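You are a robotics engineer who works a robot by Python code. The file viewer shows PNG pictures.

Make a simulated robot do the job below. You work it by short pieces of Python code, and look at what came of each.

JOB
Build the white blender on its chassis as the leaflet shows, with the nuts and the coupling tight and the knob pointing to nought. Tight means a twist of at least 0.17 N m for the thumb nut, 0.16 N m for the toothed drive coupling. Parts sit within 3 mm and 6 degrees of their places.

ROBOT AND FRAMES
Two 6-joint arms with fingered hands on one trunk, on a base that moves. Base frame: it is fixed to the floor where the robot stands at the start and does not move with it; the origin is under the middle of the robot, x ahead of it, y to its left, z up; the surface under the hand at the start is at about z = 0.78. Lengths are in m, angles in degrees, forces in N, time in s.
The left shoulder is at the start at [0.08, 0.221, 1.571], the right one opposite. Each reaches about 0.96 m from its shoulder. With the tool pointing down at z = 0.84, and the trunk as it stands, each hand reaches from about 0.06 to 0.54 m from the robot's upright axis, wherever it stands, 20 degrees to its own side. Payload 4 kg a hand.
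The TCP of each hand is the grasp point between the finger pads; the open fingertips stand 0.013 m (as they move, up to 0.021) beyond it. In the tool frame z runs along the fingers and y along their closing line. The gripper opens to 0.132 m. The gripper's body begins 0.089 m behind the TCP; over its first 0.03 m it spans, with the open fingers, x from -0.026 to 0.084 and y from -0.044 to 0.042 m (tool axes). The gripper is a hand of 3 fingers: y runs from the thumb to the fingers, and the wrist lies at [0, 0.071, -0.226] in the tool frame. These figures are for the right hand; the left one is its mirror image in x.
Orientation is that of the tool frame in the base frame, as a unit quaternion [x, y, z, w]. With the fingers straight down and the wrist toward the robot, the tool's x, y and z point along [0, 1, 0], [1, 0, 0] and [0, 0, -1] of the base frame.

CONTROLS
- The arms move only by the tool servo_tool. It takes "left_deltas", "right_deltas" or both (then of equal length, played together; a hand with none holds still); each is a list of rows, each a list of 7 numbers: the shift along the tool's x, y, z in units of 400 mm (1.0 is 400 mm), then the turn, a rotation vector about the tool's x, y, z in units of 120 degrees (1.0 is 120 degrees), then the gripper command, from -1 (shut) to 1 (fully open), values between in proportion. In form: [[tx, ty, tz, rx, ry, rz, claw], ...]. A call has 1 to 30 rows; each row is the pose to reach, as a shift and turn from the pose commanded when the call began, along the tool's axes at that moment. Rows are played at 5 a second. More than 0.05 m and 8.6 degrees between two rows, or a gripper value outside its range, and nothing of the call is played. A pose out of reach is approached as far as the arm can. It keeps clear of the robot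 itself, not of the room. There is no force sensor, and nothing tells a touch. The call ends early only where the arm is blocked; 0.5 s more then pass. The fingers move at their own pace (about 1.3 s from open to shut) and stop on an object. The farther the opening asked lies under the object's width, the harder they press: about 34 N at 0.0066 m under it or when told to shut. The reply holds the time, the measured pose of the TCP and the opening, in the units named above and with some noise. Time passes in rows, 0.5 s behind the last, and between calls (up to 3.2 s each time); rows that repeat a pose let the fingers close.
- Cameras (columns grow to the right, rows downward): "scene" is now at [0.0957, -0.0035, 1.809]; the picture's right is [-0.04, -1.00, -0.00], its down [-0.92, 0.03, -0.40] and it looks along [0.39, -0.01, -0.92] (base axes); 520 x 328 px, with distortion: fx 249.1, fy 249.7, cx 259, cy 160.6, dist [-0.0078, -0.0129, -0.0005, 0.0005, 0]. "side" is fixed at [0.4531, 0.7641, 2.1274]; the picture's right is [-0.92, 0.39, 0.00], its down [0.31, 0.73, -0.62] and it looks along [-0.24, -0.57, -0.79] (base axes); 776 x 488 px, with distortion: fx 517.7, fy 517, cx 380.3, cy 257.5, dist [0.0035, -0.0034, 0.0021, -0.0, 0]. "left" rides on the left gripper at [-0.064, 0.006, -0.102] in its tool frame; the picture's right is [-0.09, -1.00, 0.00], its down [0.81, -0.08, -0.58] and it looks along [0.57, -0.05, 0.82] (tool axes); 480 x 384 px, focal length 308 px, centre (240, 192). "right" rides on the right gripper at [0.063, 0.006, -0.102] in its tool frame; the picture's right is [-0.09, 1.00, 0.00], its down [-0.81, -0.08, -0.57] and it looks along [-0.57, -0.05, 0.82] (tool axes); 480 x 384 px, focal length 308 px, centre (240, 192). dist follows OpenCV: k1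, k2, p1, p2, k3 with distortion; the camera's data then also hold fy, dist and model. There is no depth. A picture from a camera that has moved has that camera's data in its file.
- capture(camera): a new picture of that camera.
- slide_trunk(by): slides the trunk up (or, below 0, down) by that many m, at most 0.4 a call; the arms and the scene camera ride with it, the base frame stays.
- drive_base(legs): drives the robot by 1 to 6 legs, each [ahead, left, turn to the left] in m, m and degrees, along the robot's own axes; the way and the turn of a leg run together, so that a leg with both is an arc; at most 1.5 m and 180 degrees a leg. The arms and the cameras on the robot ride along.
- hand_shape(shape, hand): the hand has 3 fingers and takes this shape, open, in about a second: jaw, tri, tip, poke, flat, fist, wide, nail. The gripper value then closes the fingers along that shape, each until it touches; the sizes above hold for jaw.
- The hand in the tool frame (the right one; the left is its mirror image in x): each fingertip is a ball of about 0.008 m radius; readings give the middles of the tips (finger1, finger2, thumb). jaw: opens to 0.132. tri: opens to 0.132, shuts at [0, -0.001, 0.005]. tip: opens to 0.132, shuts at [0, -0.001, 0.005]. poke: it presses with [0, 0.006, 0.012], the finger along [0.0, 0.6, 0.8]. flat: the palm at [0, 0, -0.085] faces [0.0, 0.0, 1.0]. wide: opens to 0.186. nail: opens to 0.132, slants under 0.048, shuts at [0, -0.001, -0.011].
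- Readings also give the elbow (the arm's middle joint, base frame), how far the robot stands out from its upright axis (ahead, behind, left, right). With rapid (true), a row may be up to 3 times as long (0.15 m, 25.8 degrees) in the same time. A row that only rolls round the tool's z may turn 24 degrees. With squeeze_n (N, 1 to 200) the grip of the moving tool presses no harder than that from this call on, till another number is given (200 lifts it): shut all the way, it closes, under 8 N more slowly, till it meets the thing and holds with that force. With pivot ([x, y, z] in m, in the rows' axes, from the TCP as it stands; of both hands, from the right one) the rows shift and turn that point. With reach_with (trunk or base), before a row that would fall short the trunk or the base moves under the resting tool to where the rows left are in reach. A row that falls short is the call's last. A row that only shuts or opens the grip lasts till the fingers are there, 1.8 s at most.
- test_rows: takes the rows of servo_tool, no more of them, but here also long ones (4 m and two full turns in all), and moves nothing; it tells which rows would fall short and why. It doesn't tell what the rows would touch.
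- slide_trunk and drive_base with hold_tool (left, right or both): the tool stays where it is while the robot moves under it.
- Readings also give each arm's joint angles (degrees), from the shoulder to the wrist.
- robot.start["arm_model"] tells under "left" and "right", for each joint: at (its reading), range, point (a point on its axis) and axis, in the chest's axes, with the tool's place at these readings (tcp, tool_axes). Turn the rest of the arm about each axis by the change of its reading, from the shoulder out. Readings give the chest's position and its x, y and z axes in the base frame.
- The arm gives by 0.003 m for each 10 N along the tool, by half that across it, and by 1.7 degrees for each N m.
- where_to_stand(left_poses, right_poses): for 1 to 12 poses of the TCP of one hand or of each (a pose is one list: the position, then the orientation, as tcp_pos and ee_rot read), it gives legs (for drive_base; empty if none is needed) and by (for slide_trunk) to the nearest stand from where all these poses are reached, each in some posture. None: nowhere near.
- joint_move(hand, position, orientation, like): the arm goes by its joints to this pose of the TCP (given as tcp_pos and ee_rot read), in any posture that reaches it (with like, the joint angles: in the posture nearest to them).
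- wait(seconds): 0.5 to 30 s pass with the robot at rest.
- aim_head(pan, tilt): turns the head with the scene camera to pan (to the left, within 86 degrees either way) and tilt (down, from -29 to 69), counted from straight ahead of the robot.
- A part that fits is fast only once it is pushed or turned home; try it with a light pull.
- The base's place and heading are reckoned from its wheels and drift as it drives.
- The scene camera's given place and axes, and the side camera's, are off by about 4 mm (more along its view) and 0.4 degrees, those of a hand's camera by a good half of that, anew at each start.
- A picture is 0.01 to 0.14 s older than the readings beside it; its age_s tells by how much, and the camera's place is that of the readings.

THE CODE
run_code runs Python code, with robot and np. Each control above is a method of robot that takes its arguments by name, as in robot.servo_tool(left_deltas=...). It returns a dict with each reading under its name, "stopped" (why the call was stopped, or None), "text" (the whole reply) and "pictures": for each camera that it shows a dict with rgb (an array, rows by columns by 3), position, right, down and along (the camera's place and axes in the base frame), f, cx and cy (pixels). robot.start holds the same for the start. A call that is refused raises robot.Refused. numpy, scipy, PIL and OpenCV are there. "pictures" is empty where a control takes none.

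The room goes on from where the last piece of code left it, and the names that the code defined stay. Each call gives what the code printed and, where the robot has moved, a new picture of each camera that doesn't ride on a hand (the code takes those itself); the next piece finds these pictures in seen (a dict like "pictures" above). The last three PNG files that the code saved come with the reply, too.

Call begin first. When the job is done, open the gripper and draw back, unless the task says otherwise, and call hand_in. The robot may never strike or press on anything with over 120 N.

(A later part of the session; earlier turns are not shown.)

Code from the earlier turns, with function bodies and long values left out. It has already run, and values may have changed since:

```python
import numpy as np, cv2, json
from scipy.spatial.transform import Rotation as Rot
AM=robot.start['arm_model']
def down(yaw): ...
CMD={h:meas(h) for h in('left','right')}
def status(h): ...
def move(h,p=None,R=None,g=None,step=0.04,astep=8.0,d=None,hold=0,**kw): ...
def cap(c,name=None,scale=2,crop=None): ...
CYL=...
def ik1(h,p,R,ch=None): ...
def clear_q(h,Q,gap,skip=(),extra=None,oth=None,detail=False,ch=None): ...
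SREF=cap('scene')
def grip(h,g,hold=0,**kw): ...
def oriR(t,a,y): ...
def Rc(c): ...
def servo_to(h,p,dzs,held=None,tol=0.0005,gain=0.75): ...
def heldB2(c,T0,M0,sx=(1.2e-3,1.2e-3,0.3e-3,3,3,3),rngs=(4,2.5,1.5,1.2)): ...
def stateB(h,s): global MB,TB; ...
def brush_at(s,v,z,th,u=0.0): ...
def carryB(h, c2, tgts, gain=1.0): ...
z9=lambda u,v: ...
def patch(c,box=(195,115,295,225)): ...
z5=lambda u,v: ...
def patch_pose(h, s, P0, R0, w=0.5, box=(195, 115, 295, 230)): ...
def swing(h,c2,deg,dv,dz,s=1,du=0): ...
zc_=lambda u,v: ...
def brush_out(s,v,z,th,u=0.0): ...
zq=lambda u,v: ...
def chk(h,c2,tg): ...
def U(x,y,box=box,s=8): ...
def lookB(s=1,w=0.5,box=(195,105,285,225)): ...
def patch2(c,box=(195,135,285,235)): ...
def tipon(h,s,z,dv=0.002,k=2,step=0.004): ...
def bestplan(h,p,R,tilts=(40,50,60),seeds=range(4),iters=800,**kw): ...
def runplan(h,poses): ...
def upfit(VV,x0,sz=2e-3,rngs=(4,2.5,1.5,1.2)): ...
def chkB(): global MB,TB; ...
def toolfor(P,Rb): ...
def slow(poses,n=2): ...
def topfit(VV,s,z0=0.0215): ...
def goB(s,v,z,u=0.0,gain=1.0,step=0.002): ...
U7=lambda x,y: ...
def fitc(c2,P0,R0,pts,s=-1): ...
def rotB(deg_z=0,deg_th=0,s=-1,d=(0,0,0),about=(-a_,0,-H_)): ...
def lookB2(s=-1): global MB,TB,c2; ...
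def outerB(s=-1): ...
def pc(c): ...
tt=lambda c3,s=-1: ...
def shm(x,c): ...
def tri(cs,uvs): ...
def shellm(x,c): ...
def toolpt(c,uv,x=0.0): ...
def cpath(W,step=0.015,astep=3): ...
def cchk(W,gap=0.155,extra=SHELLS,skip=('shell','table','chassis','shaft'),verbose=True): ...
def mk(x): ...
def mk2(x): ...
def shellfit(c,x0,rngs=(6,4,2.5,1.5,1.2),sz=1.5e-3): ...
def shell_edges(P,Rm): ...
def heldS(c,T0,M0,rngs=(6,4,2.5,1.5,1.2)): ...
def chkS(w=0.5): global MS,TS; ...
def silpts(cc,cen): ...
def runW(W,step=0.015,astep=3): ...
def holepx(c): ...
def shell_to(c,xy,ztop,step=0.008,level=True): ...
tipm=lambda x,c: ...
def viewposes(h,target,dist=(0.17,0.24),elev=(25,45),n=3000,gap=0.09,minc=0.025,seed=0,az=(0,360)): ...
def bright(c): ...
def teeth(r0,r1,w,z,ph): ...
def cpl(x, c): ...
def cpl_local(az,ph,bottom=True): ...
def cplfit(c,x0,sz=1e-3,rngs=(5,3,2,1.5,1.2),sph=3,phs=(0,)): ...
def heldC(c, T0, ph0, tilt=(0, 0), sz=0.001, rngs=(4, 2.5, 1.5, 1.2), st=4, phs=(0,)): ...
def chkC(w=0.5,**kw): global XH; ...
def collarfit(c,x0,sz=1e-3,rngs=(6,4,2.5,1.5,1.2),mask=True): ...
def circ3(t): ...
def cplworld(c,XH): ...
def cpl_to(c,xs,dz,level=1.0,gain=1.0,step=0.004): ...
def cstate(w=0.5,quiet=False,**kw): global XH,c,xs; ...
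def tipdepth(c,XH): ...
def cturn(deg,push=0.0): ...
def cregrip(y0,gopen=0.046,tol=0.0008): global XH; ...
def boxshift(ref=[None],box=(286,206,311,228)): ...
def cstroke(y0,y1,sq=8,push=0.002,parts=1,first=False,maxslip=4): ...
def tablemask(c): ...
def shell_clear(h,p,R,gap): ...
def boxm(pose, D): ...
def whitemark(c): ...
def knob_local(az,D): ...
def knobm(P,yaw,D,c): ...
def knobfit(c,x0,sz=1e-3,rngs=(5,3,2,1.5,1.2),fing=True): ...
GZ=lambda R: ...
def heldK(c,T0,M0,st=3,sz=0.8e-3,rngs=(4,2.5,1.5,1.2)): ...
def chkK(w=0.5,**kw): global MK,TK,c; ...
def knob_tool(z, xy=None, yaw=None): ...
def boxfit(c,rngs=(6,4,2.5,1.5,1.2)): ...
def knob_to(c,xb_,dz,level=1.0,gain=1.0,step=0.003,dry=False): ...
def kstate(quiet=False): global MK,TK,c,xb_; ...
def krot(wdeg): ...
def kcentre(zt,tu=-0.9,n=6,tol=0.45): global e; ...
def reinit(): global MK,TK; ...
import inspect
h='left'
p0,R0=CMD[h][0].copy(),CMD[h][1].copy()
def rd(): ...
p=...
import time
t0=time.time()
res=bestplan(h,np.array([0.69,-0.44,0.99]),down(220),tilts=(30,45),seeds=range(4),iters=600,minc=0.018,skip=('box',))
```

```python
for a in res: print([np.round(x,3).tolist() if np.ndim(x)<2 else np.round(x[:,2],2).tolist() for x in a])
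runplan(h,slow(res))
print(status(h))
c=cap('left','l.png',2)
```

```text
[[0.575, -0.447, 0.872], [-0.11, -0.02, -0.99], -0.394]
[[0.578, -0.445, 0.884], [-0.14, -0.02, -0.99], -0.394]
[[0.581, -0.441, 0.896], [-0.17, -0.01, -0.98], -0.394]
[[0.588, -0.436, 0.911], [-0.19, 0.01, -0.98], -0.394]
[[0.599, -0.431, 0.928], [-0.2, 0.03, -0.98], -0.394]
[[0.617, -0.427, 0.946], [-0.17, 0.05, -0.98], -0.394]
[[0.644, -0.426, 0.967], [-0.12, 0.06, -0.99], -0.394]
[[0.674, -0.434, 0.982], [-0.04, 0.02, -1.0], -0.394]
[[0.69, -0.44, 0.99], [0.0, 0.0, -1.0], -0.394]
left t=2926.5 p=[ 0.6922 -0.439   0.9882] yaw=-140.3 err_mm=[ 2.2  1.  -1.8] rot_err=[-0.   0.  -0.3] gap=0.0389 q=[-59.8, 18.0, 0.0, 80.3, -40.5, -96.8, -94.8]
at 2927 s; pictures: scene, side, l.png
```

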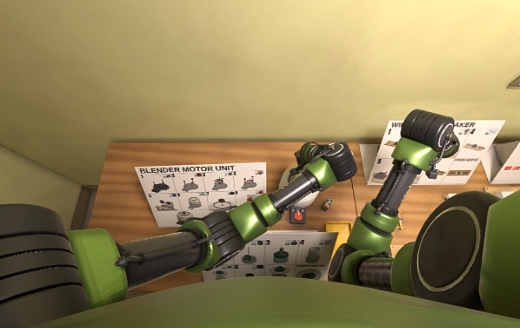

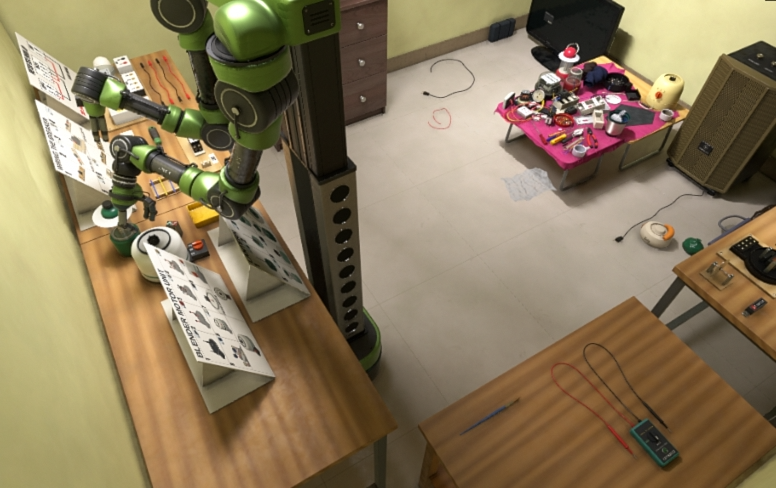

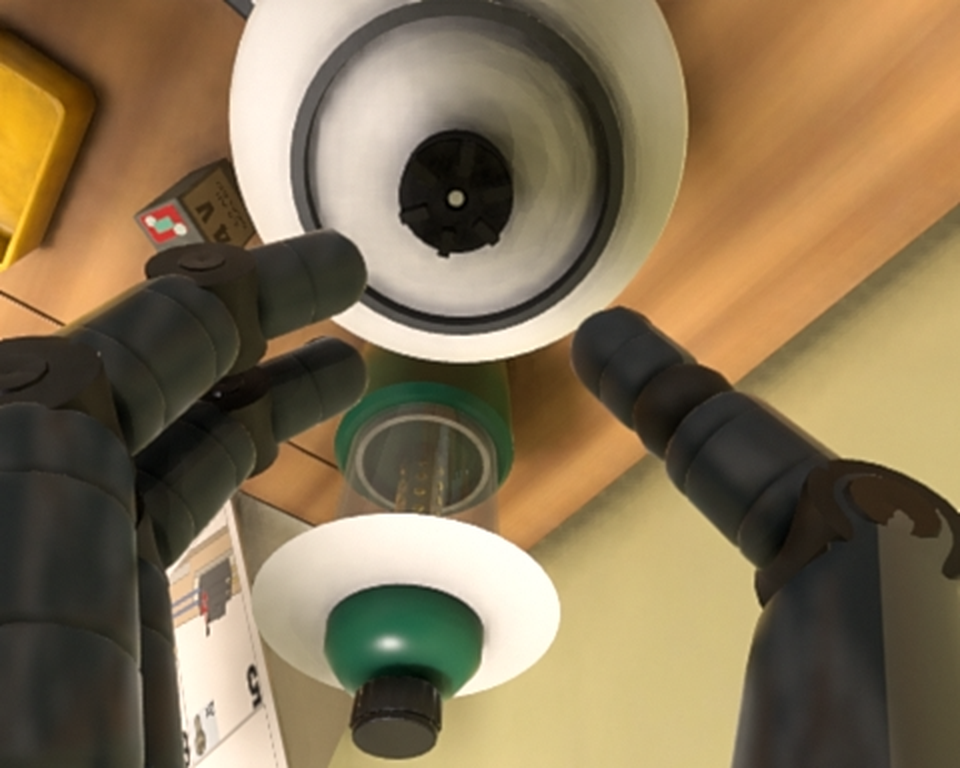

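```python
t0=time.time()
res=bestplan(h,np.array([0.60,0.20,1.02]),down(170),tilts=(30,45),seeds=range(4),iters=800,minc=0.03)
print(time.time()-t0)
if res:
    for a in res: print([np.round(x,3).tolist() if np.ndim(x)<2 else np.round(x[:,2],2).tolist() for x in a])
```

```text
plan left: 46 rows, clear (0.027, 'arm', (0, 31)) goal q [ 47.   0.   0. 108.  36. -90. 120.] max tilt 41
38.70775866508484
[[0.717, -0.435, 0.991], [0.03, -0.07, -1.0], -0.394]
[[0.743, -0.429, 0.995], [0.06, -0.14, -0.99], -0.394]
[[0.769, -0.42, 1.0], [0.1, -0.2, -0.97], -0.394]
[[0.795, -0.408, 1.004], [0.15, -0.26, -0.95], -0.394]
[[0.804, -0.379, 0.993], [0.15, -0.27, -0.95], -0.394]
[[0.812, -0.347, 0.98], [0.15, -0.28, -0.95], -0.394]
[[0.818, -0.316, 0.969], [0.15, -0.29, -0.94], -0.394]
[[0.822, -0.284, 0.957], [0.16, -0.3, -0.94], -0.394]
[[0.823, -0.253, 0.946], [0.17, -0.31, -0.94], -0.394]
[[0.822, -0.222, 0.935], [0.18, -0.32, -0.93], -0.394]
[[0.819, -0.189, 0.924], [0.2, -0.33, -0.92], -0.394]
[[0.816, -0.156, 0.919], [0.21, -0.34, -0.92], -0.394]
[[0.816, -0.121, 0.918], [0.24, -0.35, -0.9], -0.394]
[[0.813, -0.087, 0.918], [0.27, -0.36, -0.89], -0.394]
[[0.808, -0.053, 0.918], [0.31, -0.36, -0.88], -0.394]
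[[0.801, -0.02, 0.918], [0.35, -0.36, -0.87], -0.394]
[[0.792, 0.012, 0.918], [0.39, -0.36, -0.85], -0.394]
[[0.78, 0.045, 0.919], [0.43, -0.34, -0.83], -0.394]
[[0.785, 0.06, 0.923], [0.49, -0.28, -0.83], -0.394]
[[0.789, 0.074, 0.928], [0.54, -0.22, -0.81], -0.394]
[[0.791, 0.089, 0.933], [0.58, -0.15, -0.8], -0.394]
[[0.792, 0.104, 0.938], [0.61, -0.08, -0.79], -0.394]
[[0.791, 0.119, 0.942], [0.62, -0.0, -0.78], -0.394]
[[0.789, 0.134, 0.947], [0.63, 0.07, -0.77], -0.394]
[[0.785, 0.149, 0.952], [0.63, 0.14, -0.77], -0.394]
[[0.78, 0.163, 0.957], [0.62, 0.21, -0.76], -0.394]
[[0.773, 0.176, 0.961], [0.6, 0.27, -0.76], -0.394]
[[0.765, 0.189, 0.965], [0.57, 0.33, -0.76], -0.394]
[[0.756, 0.2, 0.969], [0.53, 0.38, -0.76], -0.394]
[[0.746, 0.21, 0.973], [0.49, 0.42, -0.76], -0.394]
[[0.736, 0.219, 0.976], [0.45, 0.45, -0.77], -0.394]
[[0.725, 0.227, 0.979], [0.4, 0.48, -0.78], -0.394]
[[0.713, 0.233, 0.981], [0.35, 0.5, -0.8], -0.394]
[[0.701, 0.238, 0.984], [0.29, 0.5, -0.81], -0.394]
[[0.689, 0.241, 0.986], [0.24, 0.5, -0.83], -0.394]
[[0.678, 0.243, 0.988], [0.19, 0.49, -0.85], -0.394]
[[0.666, 0.243, 0.99], [0.15, 0.47, -0.87], -0.394]
[[0.655, 0.242, 0.993], [0.1, 0.44, -0.89], -0.394]
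[[0.645, 0.24, 0.995], [0.07, 0.4, -0.91], -0.394]
[[0.636, 0.236, 0.997], [0.03, 0.36, -0.93], -0.394]
[[0.627, 0.232, 1.0], [0.01, 0.3, -0.95], -0.394]
[[0.619, 0.226, 1.004], [-0.01, 0.24, -0.97], -0.394]
[[0.612, 0.219, 1.007], [-0.02, 0.18, -0.98], -0.394]
[[0.607, 0.212, 1.012], [-0.02, 0.11, -0.99], -0.394]
[[0.602, 0.204, 1.017], [-0.01, 0.04, -1.0], -0.394]
[[0.6, 0.2, 1.02], [0.0, 0.0, -1.0], -0.394]
at 2927 s; pictures: none, as the robot has not moved
```

```python
print({k:np.round(v,3).tolist() if not isinstance(v,dict) else v for k,v in CYL.items()} if isinstance(CYL,dict) else CYL)
for n in ('BOX','BOXES','PLN','TENT','LEAF','OBS'):
    if n in globals(): print(n, globals()[n])
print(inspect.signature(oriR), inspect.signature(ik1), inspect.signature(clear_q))
from scipy.spatial.transform import Rotation as Rot
for p,tl in (((0.76,-0.33,1.12),15),((0.78,-0.25,1.15),25),((0.74,-0.36,1.10),10)):
    R=Rot.from_euler('y',-tl,degrees=True).as_matrix()@down(220)
    try:
        res=bestplan(h,np.array(p),R,tilts=(30,45),seeds=range(2),iters=500,minc=0.03)
        print(p,tl,None if not res else len(res))
        if res: globals()['res_%d'%tl]=res
    except Exception as e: print(p,tl,'ERR',e)
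```

```text
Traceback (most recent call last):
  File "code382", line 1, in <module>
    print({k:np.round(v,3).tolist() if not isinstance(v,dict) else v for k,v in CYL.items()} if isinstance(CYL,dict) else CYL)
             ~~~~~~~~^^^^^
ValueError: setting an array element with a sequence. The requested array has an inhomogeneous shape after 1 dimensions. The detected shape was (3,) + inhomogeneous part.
at 2927 s; pictures: none, as the robot has not moved
```

```python
print(CYL)
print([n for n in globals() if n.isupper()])
from scipy.spatial.transform import Rotation as Rot_
for p,tl in (((0.76,-0.33,1.12),15),((0.78,-0.25,1.15),25),((0.74,-0.36,1.10),10)):
    R=Rot_.from_euler('y',-tl,degrees=True).as_matrix()@down(220)
    try:
        res=bestplan(h,np.array(p),R,tilts=(30,45),seeds=range(2),iters=500,minc=0.03)
        print(p,tl,None if not res else len(res))
        if res: globals()['res_%d'%tl]=res
    except Exception as e: print(p,tl,'ERR',e)
```

```text
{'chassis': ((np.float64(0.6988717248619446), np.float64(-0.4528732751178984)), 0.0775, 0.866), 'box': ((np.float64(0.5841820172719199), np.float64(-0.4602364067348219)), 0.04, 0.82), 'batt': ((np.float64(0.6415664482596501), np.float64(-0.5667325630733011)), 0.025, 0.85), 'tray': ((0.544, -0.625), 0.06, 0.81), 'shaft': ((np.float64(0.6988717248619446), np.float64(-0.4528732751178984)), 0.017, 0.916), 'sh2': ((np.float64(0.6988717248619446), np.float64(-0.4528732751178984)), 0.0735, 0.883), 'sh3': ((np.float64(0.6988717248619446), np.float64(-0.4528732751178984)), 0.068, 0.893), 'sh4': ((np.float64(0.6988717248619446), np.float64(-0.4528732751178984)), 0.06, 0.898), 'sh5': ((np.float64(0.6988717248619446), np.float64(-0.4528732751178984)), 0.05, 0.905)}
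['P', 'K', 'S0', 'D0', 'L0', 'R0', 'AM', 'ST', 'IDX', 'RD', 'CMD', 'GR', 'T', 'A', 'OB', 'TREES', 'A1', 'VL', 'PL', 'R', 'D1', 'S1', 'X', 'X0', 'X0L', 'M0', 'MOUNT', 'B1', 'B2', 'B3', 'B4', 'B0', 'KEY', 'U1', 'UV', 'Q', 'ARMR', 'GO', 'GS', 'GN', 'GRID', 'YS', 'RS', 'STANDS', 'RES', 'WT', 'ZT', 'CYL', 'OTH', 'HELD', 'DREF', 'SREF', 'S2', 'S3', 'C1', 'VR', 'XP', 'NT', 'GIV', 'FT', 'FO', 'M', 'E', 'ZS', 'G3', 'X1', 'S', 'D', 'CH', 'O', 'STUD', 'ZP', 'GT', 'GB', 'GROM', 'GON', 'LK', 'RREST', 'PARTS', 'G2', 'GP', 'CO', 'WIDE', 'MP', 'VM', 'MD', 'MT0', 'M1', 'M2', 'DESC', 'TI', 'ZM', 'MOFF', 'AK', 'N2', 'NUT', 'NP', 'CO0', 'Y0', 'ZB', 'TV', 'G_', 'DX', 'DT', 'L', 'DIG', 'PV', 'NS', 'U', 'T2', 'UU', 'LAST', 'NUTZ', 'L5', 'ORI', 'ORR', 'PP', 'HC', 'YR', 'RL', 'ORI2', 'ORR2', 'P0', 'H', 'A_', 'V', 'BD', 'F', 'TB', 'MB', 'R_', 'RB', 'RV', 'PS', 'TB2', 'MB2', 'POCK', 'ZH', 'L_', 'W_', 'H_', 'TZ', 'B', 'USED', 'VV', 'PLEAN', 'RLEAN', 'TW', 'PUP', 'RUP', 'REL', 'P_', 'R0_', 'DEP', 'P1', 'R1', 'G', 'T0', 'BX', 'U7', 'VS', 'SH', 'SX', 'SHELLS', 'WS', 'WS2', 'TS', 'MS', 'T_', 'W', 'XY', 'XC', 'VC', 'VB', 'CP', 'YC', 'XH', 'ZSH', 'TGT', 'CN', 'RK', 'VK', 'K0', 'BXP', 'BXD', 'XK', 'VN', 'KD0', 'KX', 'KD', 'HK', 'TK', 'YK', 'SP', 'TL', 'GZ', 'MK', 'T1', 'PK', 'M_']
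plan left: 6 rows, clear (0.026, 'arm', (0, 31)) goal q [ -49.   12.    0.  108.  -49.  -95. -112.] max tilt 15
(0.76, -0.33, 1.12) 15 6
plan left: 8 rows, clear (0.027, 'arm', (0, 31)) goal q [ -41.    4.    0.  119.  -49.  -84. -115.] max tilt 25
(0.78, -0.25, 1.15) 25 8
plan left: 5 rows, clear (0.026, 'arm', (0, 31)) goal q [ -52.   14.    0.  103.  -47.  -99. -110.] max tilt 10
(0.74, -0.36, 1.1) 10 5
at 2927 s; pictures: none, as the robot has not moved
```

```python
runplan(h,slow(res_15))
r=robot.wait(seconds=0.5)
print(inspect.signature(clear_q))
for hh in ('left','right'):
    q=np.array(r[hh+'_joint angles'])
    for gap in (0.04,0.132):
        try: print(hh,gap,clear_q(hh,q[None],gap,(),None,None,True))
        except Exception as e: print(hh,gap,'ERR',repr(e))
c=cap('left','l.png',2)
c=cap('right','r.png',2)
```

```text
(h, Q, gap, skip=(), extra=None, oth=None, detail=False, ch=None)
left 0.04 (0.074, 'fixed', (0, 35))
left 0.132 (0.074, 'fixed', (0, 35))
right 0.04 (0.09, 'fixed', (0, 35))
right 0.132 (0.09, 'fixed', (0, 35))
at 2930 s; pictures: scene, side, l.png, r.png
```

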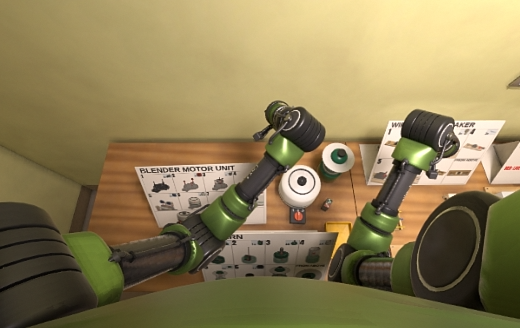

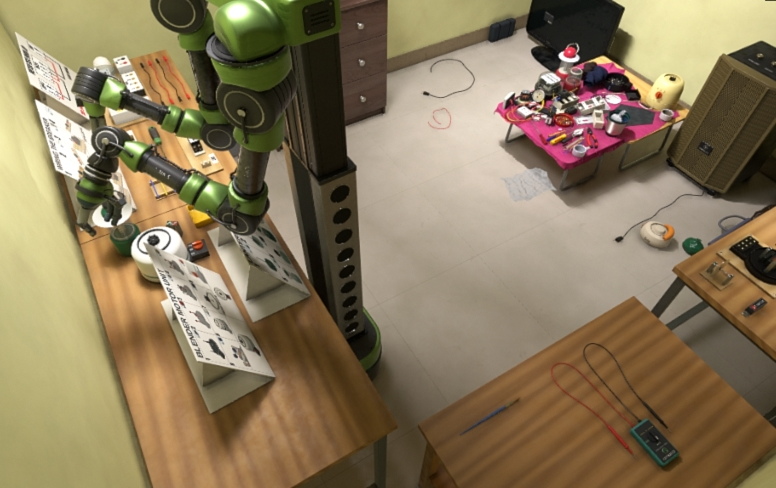

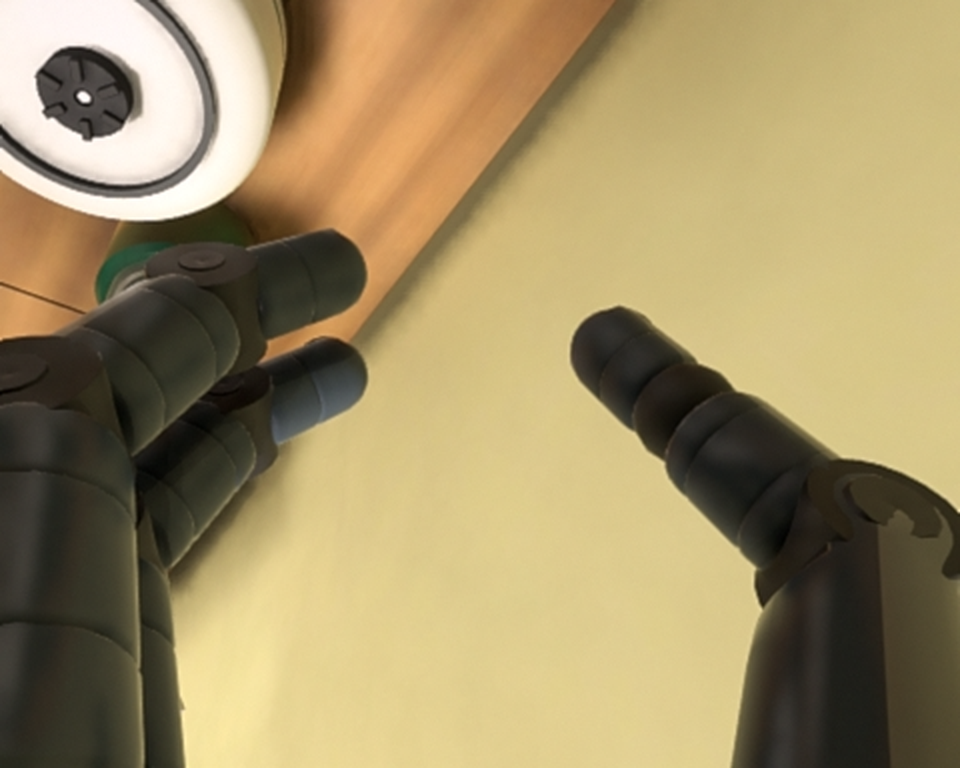

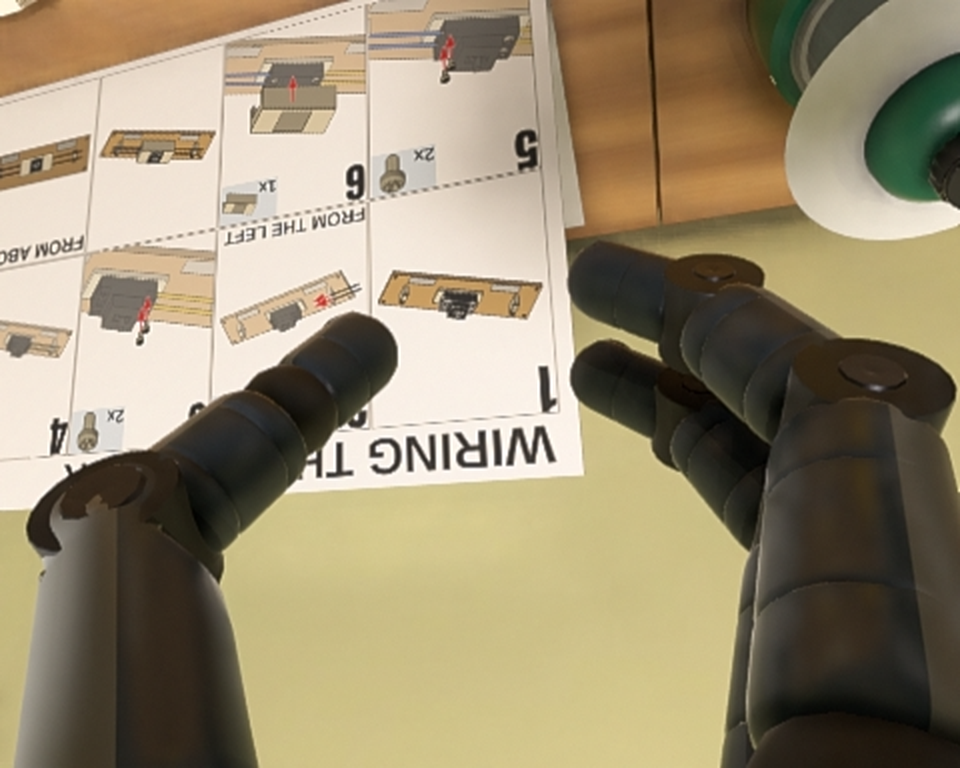

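```python
grip('left',1.0,squeeze_n=200); grip('right',1.0)
r=robot.wait(seconds=3)
print(r['left_finger_gap'],r['right_finger_gap'])
from PIL import Image
d=robot.capture(camera='side')['pictures']['side']['rgb']
d0=robot.start['pictures']['side']['rgb']
box=(0,30,420,488)
a=Image.fromarray(d0).crop(box).resize((840,916),Image.LANCZOS); b=Image.fromarray(d).crop(box).resize((840,916),Image.LANCZOS)
W_img=Image.new('RGB',(1680,916)); W_img.paste(a,(0,0)); W_img.paste(b,(840,0)); W_img.save('cmp.png')
s=robot.capture(camera='scene')['pictures']['scene']['rgb']
s0=SREF['rgb'] if isinstance(SREF,dict) else SREF
box=(120,110,440,300)
a=Image.fromarray(s0).crop(box).resize((1280,760),Image.LANCZOS); b=Image.fromarray(s).crop(box).resize((1280,760),Image.LANCZOS)
W_img=Image.new('RGB',(1280,1520)); W_img.paste(a,(0,0)); W_img.paste(b,(0,760)); W_img.save('cmp2.png')
```

```text
0.1318 0.1315
at 2936 s; pictures: scene, side, cmp.png, cmp2.png
```

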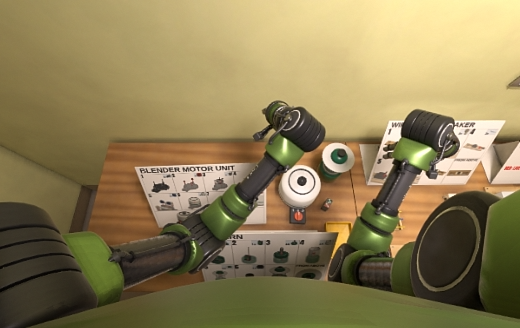

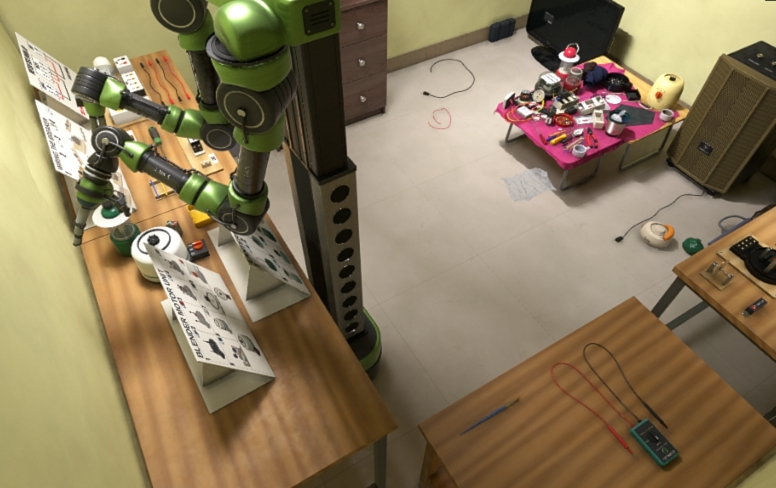

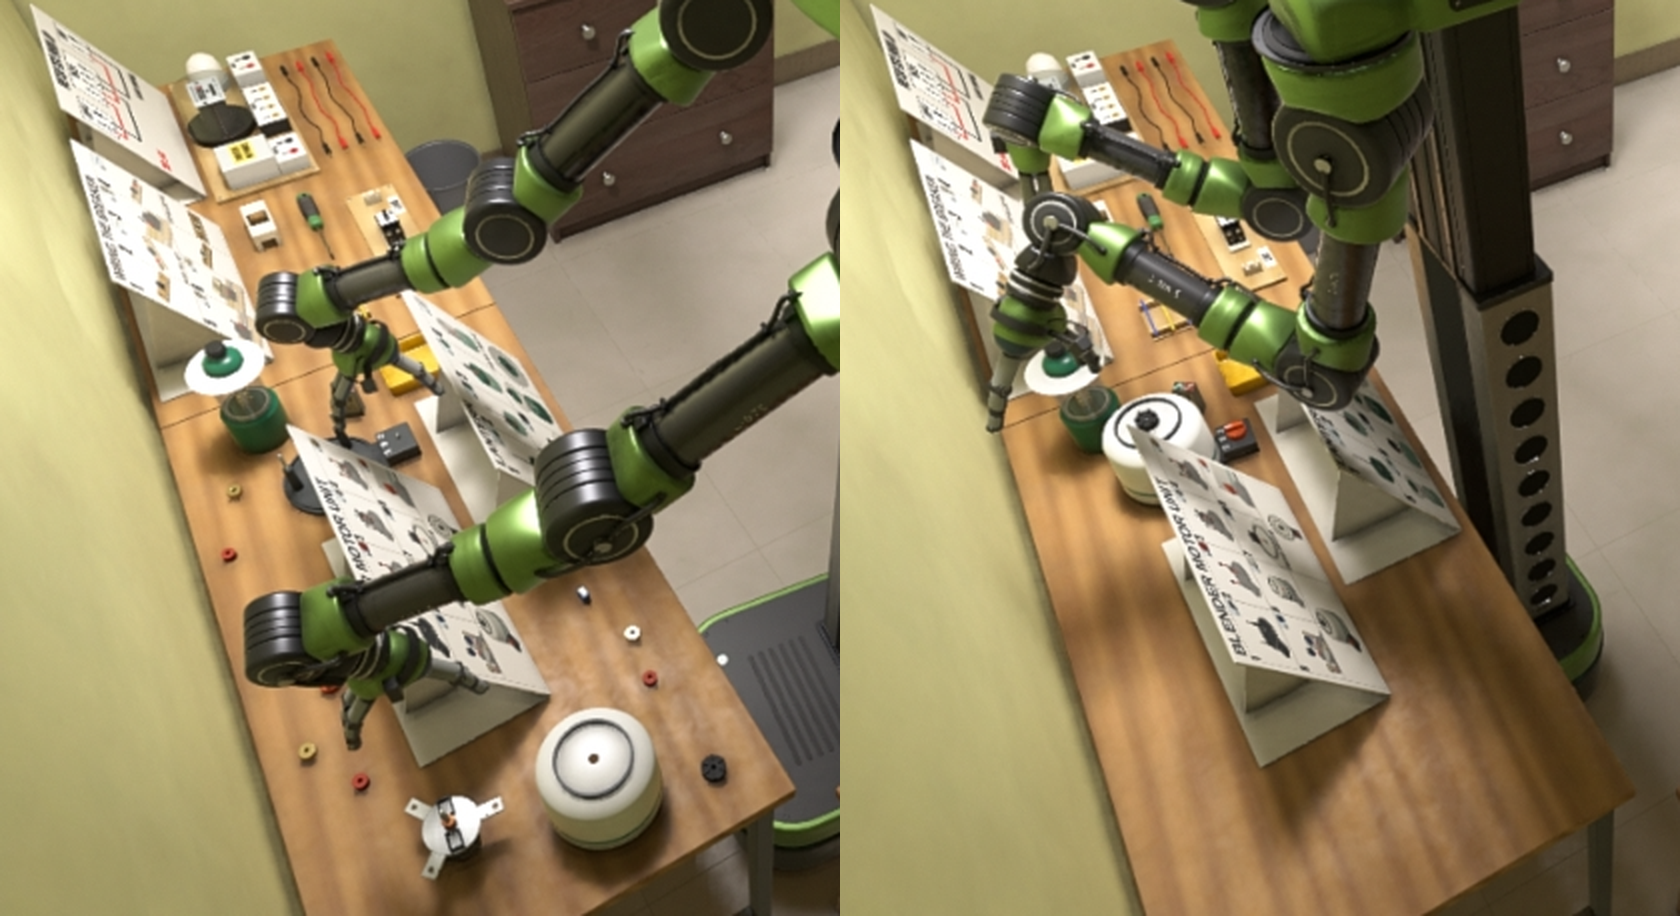

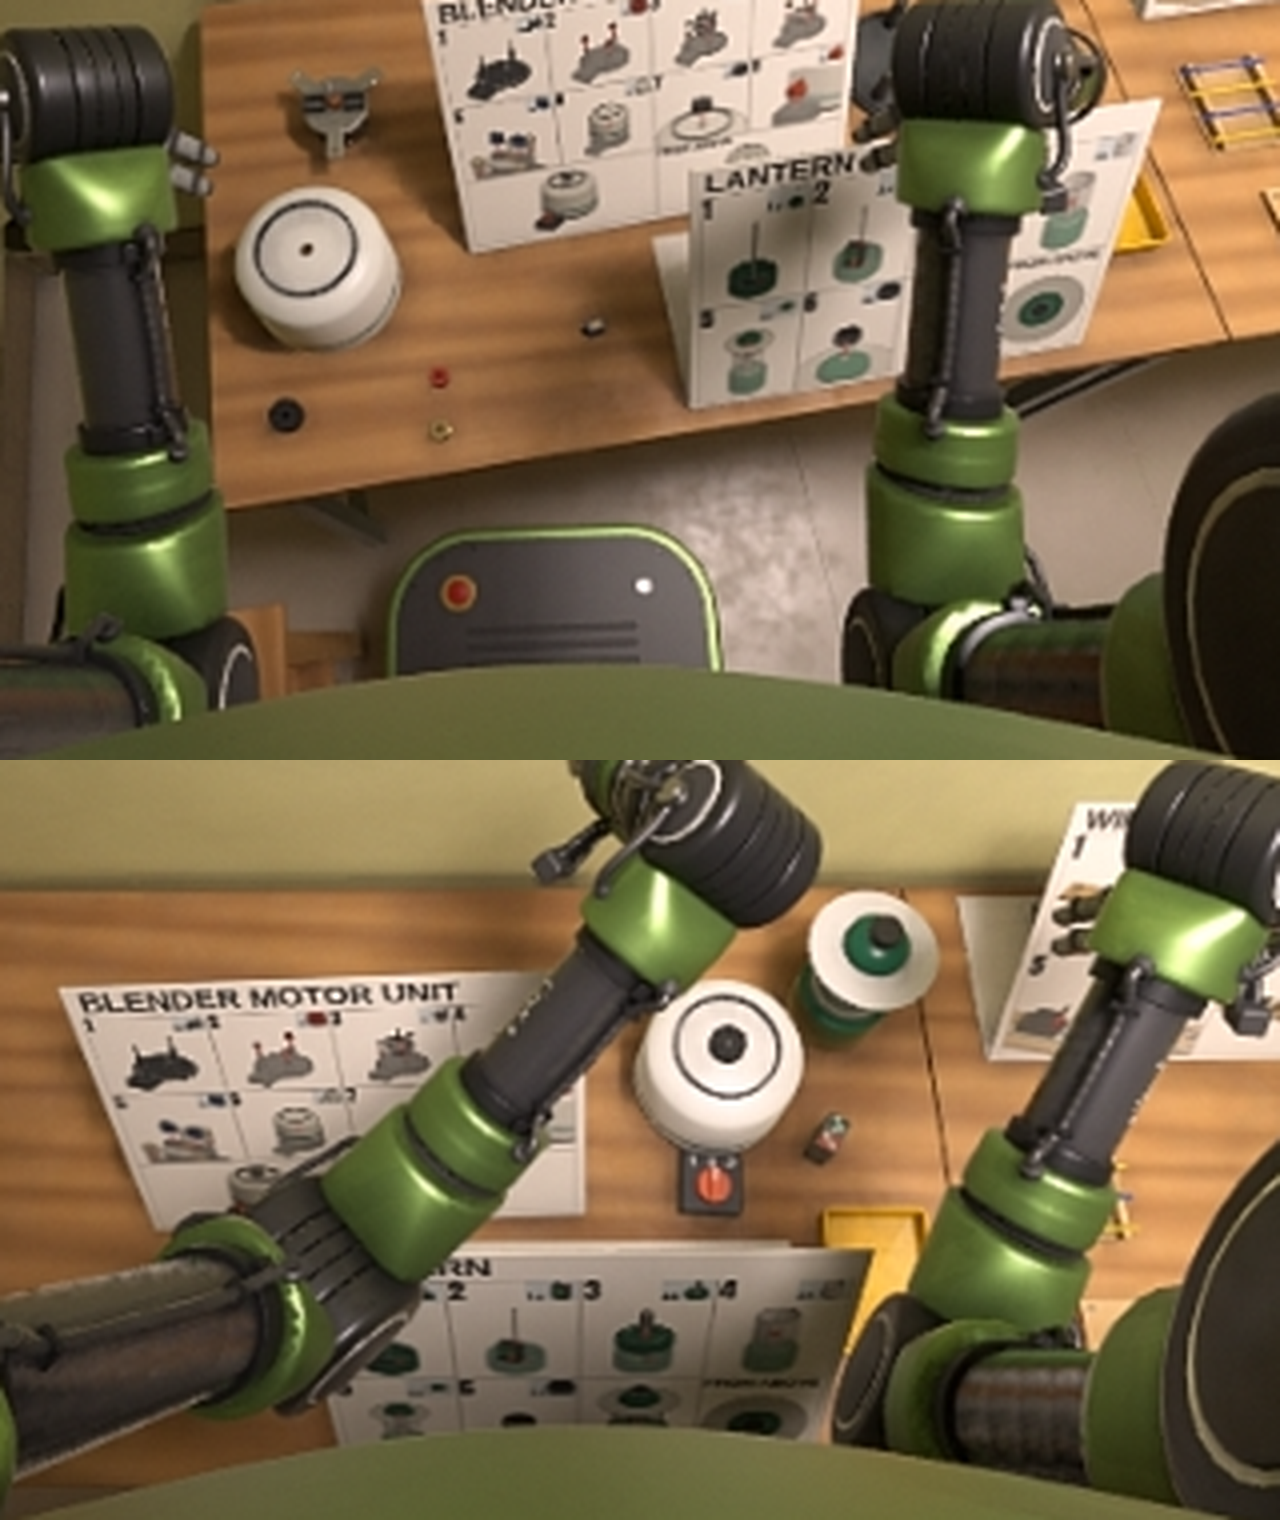

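```python
import cv2
found=[]
seen_ids=set()
def walk(o,name,depth=0):
    if id(o) in seen_ids or depth>3: return
    if isinstance(o,dict):
        seen_ids.add(id(o))
        if 'rgb' in o and 'position' in o and 'along' in o:
            found.append((name,o)); return
        for k,v in list(o.items())[:200]: walk(v,f'{name}[{k!r}]',depth+1)
    elif isinstance(o,(list,tuple)) and len(o)<200:
        seen_ids.add(id(o))
        for i,v in enumerate(o): walk(v,f'{name}[{i}]',depth+1)
for n,v in list(globals().items()):
    if n in('found','seen_ids') or n.startswith('__'): continue
    walk(v,n)
walk(robot.start,'start')
def prj(c,X):
    d=np.array(X)-np.array(c['position']); z=d@np.array(c['along'])
    return np.array([c['cx']+c['f']*(d@np.array(c['right']))/z, c['cy']+c['f']*(d@np.array(c['down']))/z]),z
Bt=np.array([0.635,-0.555,0.82])
cands=[]
for n,c in found:
    uv,z=prj(c,Bt); H_i,W_i=c['rgb'].shape[:2]
    if z>0.05 and 10<uv[0]<W_i-10 and 10<uv[1]<H_i-10: cands.append((n,c,uv,z))
print(len(found),len(cands))
print([(n,round(c['f']/z)) for n,c,uv,z in cands])
```

```text
139 43
[("seen['scene']", 254), ("seen['side']", 298), ('S0', 221), ('D1', 298), ('S1', 221), ('Spre', 220), ('DREF', 298), ('SREF', 220), ('tc0', 259), ('S2', 225), ('S3', 248), ('VR[0]', 1714), ('VR[3]', 1152), ('VR[4]', 1526), ('VRc[0]', 1669), ('VRc[3]', 1131), ('VRc[4]', 1488), ('c1', 1245), ('c2', 1569), ('cs[0]', 1842), ('cs[1]', 1798), ('VRe[0]', 1666), ('VRe[3]', 1132), ('VRe[4]', 1489), ('prs[1][0]', 1368), ('prs[1][1]', 1363), ('prs[2][0]', 1197), ('prs[2][1]', 1205), ('c3', 1443), ('cd', 298), ('c0', 1288), ('VV[0]', 572), ('ca', 1118), ('cb', 1303), ('s1', 254), ('s2', 298), ('cv1', 841), ('cbx', 1795), ('VK[1]', 1887), ('cK1', 1843), ('cK2', 1794), ("start['pictures']['right']",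 1013), ("start['pictures']['side']", 298)]
at 2936 s; pictures: none, as the robot has not moved
```

```python
cd_={n:c for n,c,uv,z in cands}
def ortho(c,z,cen=(0.635,-0.555),half=0.07,n=400):
    xs=cen[0]+np.linspace(half,-half,n); ys=cen[1]+np.linspace(half,-half,n)
    Xg,Yg=np.meshgrid(xs,ys,indexing='ij')
    d=np.stack([Xg,Yg,np.full_like(Xg,z)],-1)-np.array(c['position'])
    zz=d@np.array(c['along'])
    u=c['cx']+c['f']*(d@np.array(c['right']))/zz; v=c['cy']+c['f']*(d@np.array(c['down']))/zz
    im=cv2.remap(np.ascontiguousarray(c['rgb']),u.astype('f4'),v.astype('f4'),cv2.INTER_CUBIC)
    return im
names=["start['pictures']['right']",'VR[0]','VR[3]','VR[4]','c1','c2','c3','c0','ca','cb','cv1','cs[0]']
tiles=[]
for n in names:
    im=ortho(cd_[n],0.835).copy()
    im=(255*(im/255.)**0.75).astype('u1')
    cv2.putText(im,n[:14],(5,20),0,0.7,(255,255,0),2); tiles.append(im)
G_img=np.vstack([np.hstack(tiles[i:i+4]) for i in range(0,12,4)])
Image.fromarray(G_img).save('bat.png')
```

```text
at 2936 s; pictures: bat.png
```

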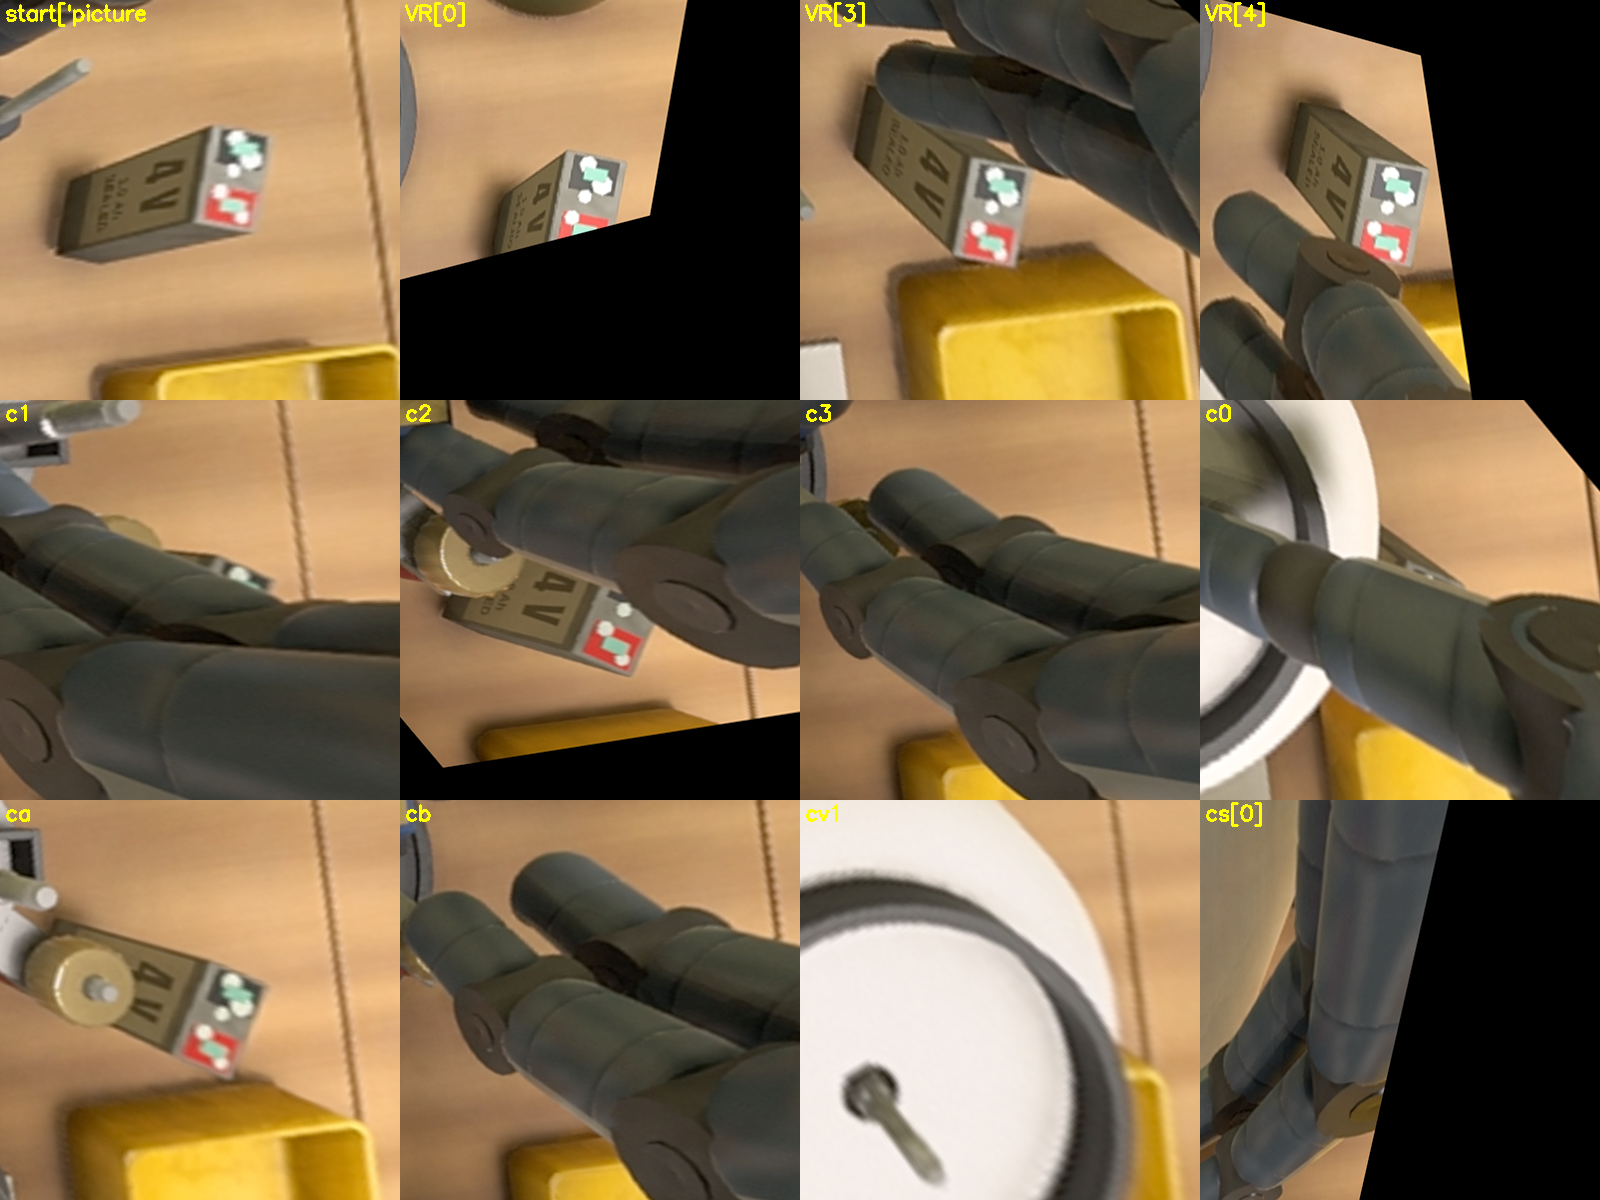

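```python
ims=[]
for i in range(6):
    c=robot.capture(camera='scene')['pictures']['scene']; ims.append(ortho(c,0.845).astype(float))
im=np.mean(ims,0).astype('u1')
t2=ortho(cd_["start['pictures']['right']"],0.845); t3=ortho(cd_['ca'],0.845)
Image.fromarray(np.hstack([t2,t3,im])).save('bat.png')
for hh in ('left','right'):
    c=robot.capture(camera=hh)['pictures'][hh]; print(hh,prj(c,(0.635,-0.565,0.845)))
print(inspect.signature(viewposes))
```

```text
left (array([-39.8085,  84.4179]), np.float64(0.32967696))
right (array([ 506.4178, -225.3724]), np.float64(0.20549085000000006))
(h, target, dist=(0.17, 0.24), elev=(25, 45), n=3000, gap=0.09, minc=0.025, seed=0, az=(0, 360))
at 2936 s; pictures: bat.png
```

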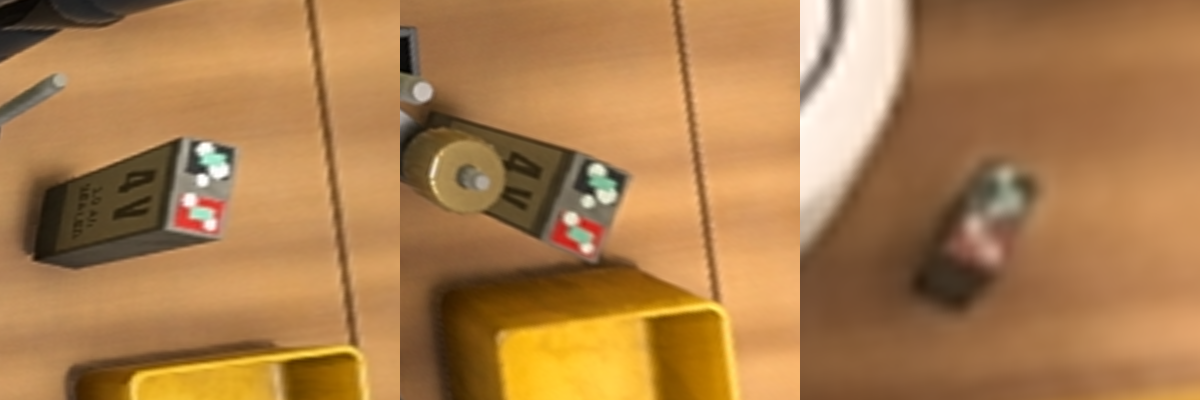

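```python
pL,RL_=CMD['left'][0].copy(),CMD['left'][1].copy()
c=robot.capture(camera='left')['pictures']['left']
def camat(Rn,pn):
    Rd=Rn@RL_.T
    return dict(position=pn+Rd@(np.array(c['position'])-pL),right=Rd@np.array(c['right']),down=Rd@np.array(c['down']),along=Rd@np.array(c['along']),f=c['f'],cx=c['cx'],cy=c['cy'])
for roll in (-30,-20,0,20,30):
    for ty in (0,8):
        Rn=Rot_.from_euler('y',ty,degrees=True).as_matrix()@RL_@Rot_.from_euler('z',roll,degrees=True).as_matrix()
        cc=camat(Rn,pL)
        print(roll,ty,np.round(prj(cc,(0.635,-0.565,0.845))[0]),np.round(prj(cc,(0.57,-0.447,0.83))[0]))
print(AM['left'][5]['range'] if isinstance(AM['left'],list) else robot.start['arm_model']['left'].keys())
```

```text
-30 0 [-111. -118.] [ -58. -341.]
-30 8 [-52. -60.] [  15. -222.]
-20 0 [-94. -38.] [ -82. -246.]
-20 8 [-38.   2.] [  -5. -158.]
0 0 [-40.  84.] [-81. -77.]
0 8 [ 7. 99.] [-10. -38.]
20 0 [ 25. 167.] [-41.  51.]
20 8 [ 63. 167.] [16. 59.]
30 0 [ 59. 196.] [-14. 100.]
30 8 [ 92. 191.] [36. 98.]
dict_keys(['at', 'range', 'point', 'axis', 'slides', 'tcp', 'tool_axes'])
at 2936 s; pictures: none, as the robot has not moved
```

```python
Rn=Rot_.from_euler('y',7,degrees=True).as_matrix()@RL_@Rot_.from_euler('z',30,degrees=True).as_matrix()
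res=bestplan('left',pL+np.array([-0.01,0,-0.01]),Rn,tilts=(30,),seeds=range(2),iters=400,minc=0.035)
if res:
    print([np.round(a[0],3).tolist() for a in res],[a[2] for a in res])
    if len(res)<=8:
        runplan('left',slow(res)); robot.wait(seconds=1)
        c=robot.capture(camera='left')['pictures']['left']
        Image.fromarray(c['rgb']).resize((960,768),Image.LANCZOS).save('l.png')
        Image.fromarray(np.hstack([t2,t3,ortho(c,0.845)])).save('bat.png')
        print(status('left'))
```

```text
plan left: 5 rows, clear (0.049, 'fixed', (27, 0)) goal q [ -45.    9.    0.  111.  -32.  -84. -140.] max tilt 15
[[0.756, -0.331, 1.117], [0.753, -0.331, 1.114], [0.751, -0.331, 1.111], [0.75, -0.33, 1.11], [0.75, -0.33, 1.11]] [1.0, 1.0, 1.0, 1.0, 1.0]
left t=2938.3 p=[ 0.7503 -0.3314  1.1096] yaw=-169.7 err_mm=[ 0.3 -1.4 -0.4] rot_err=[-0.  -0.2  0.2] gap=0.1318 q=[-45.7, 8.4, 0.0, 112.2, -32.4, -83.6, -139.7]
at 2939 s; pictures: scene, side, l.png, bat.png
```

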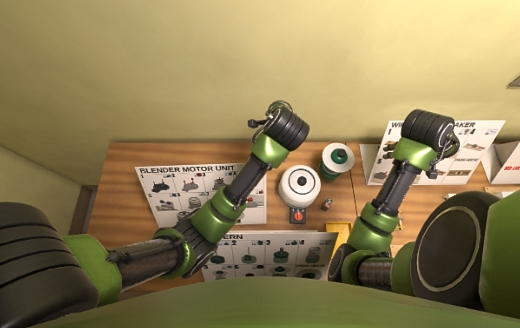

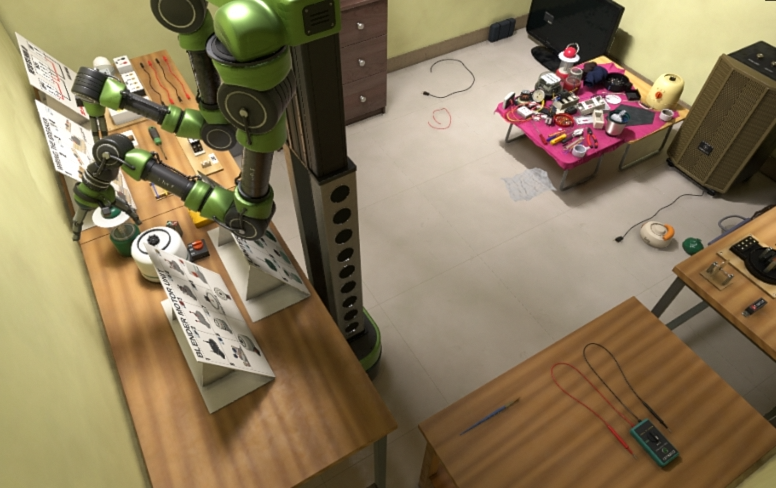

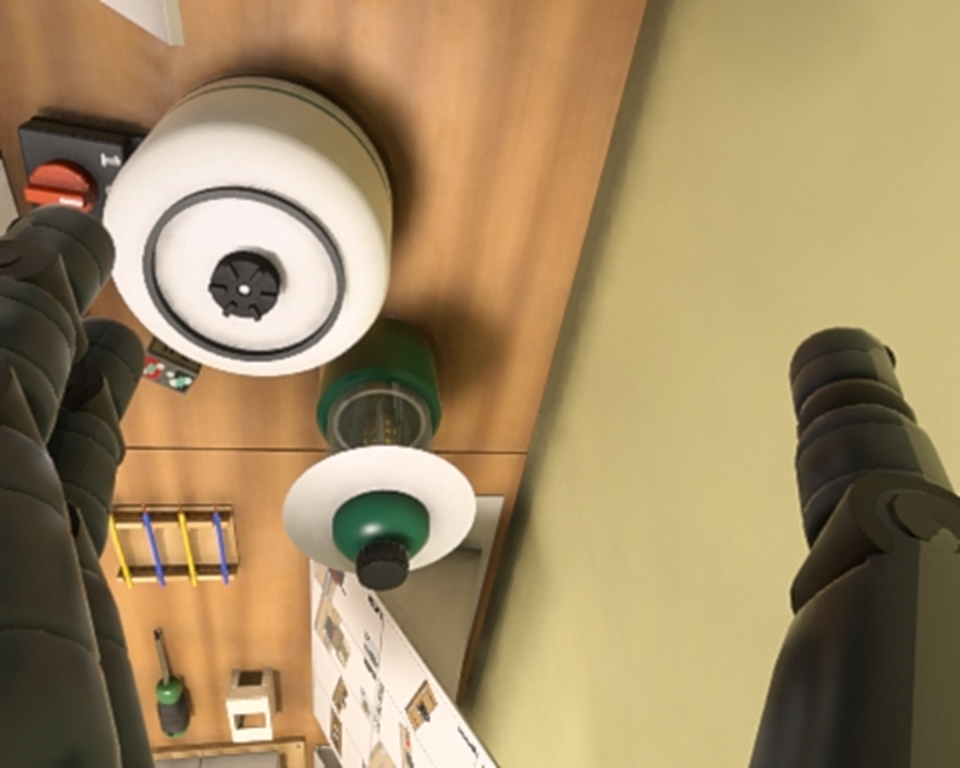

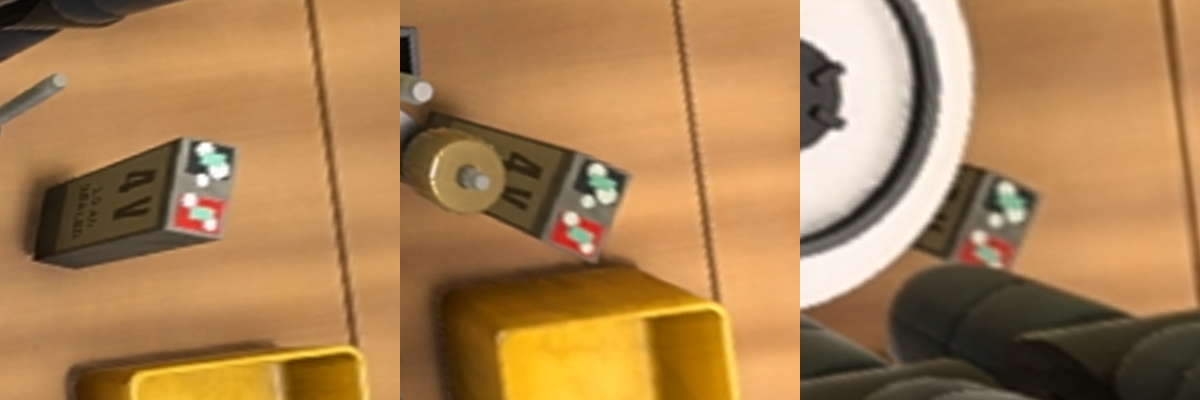

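Request:
hand_in()

```text
Handed in.
```

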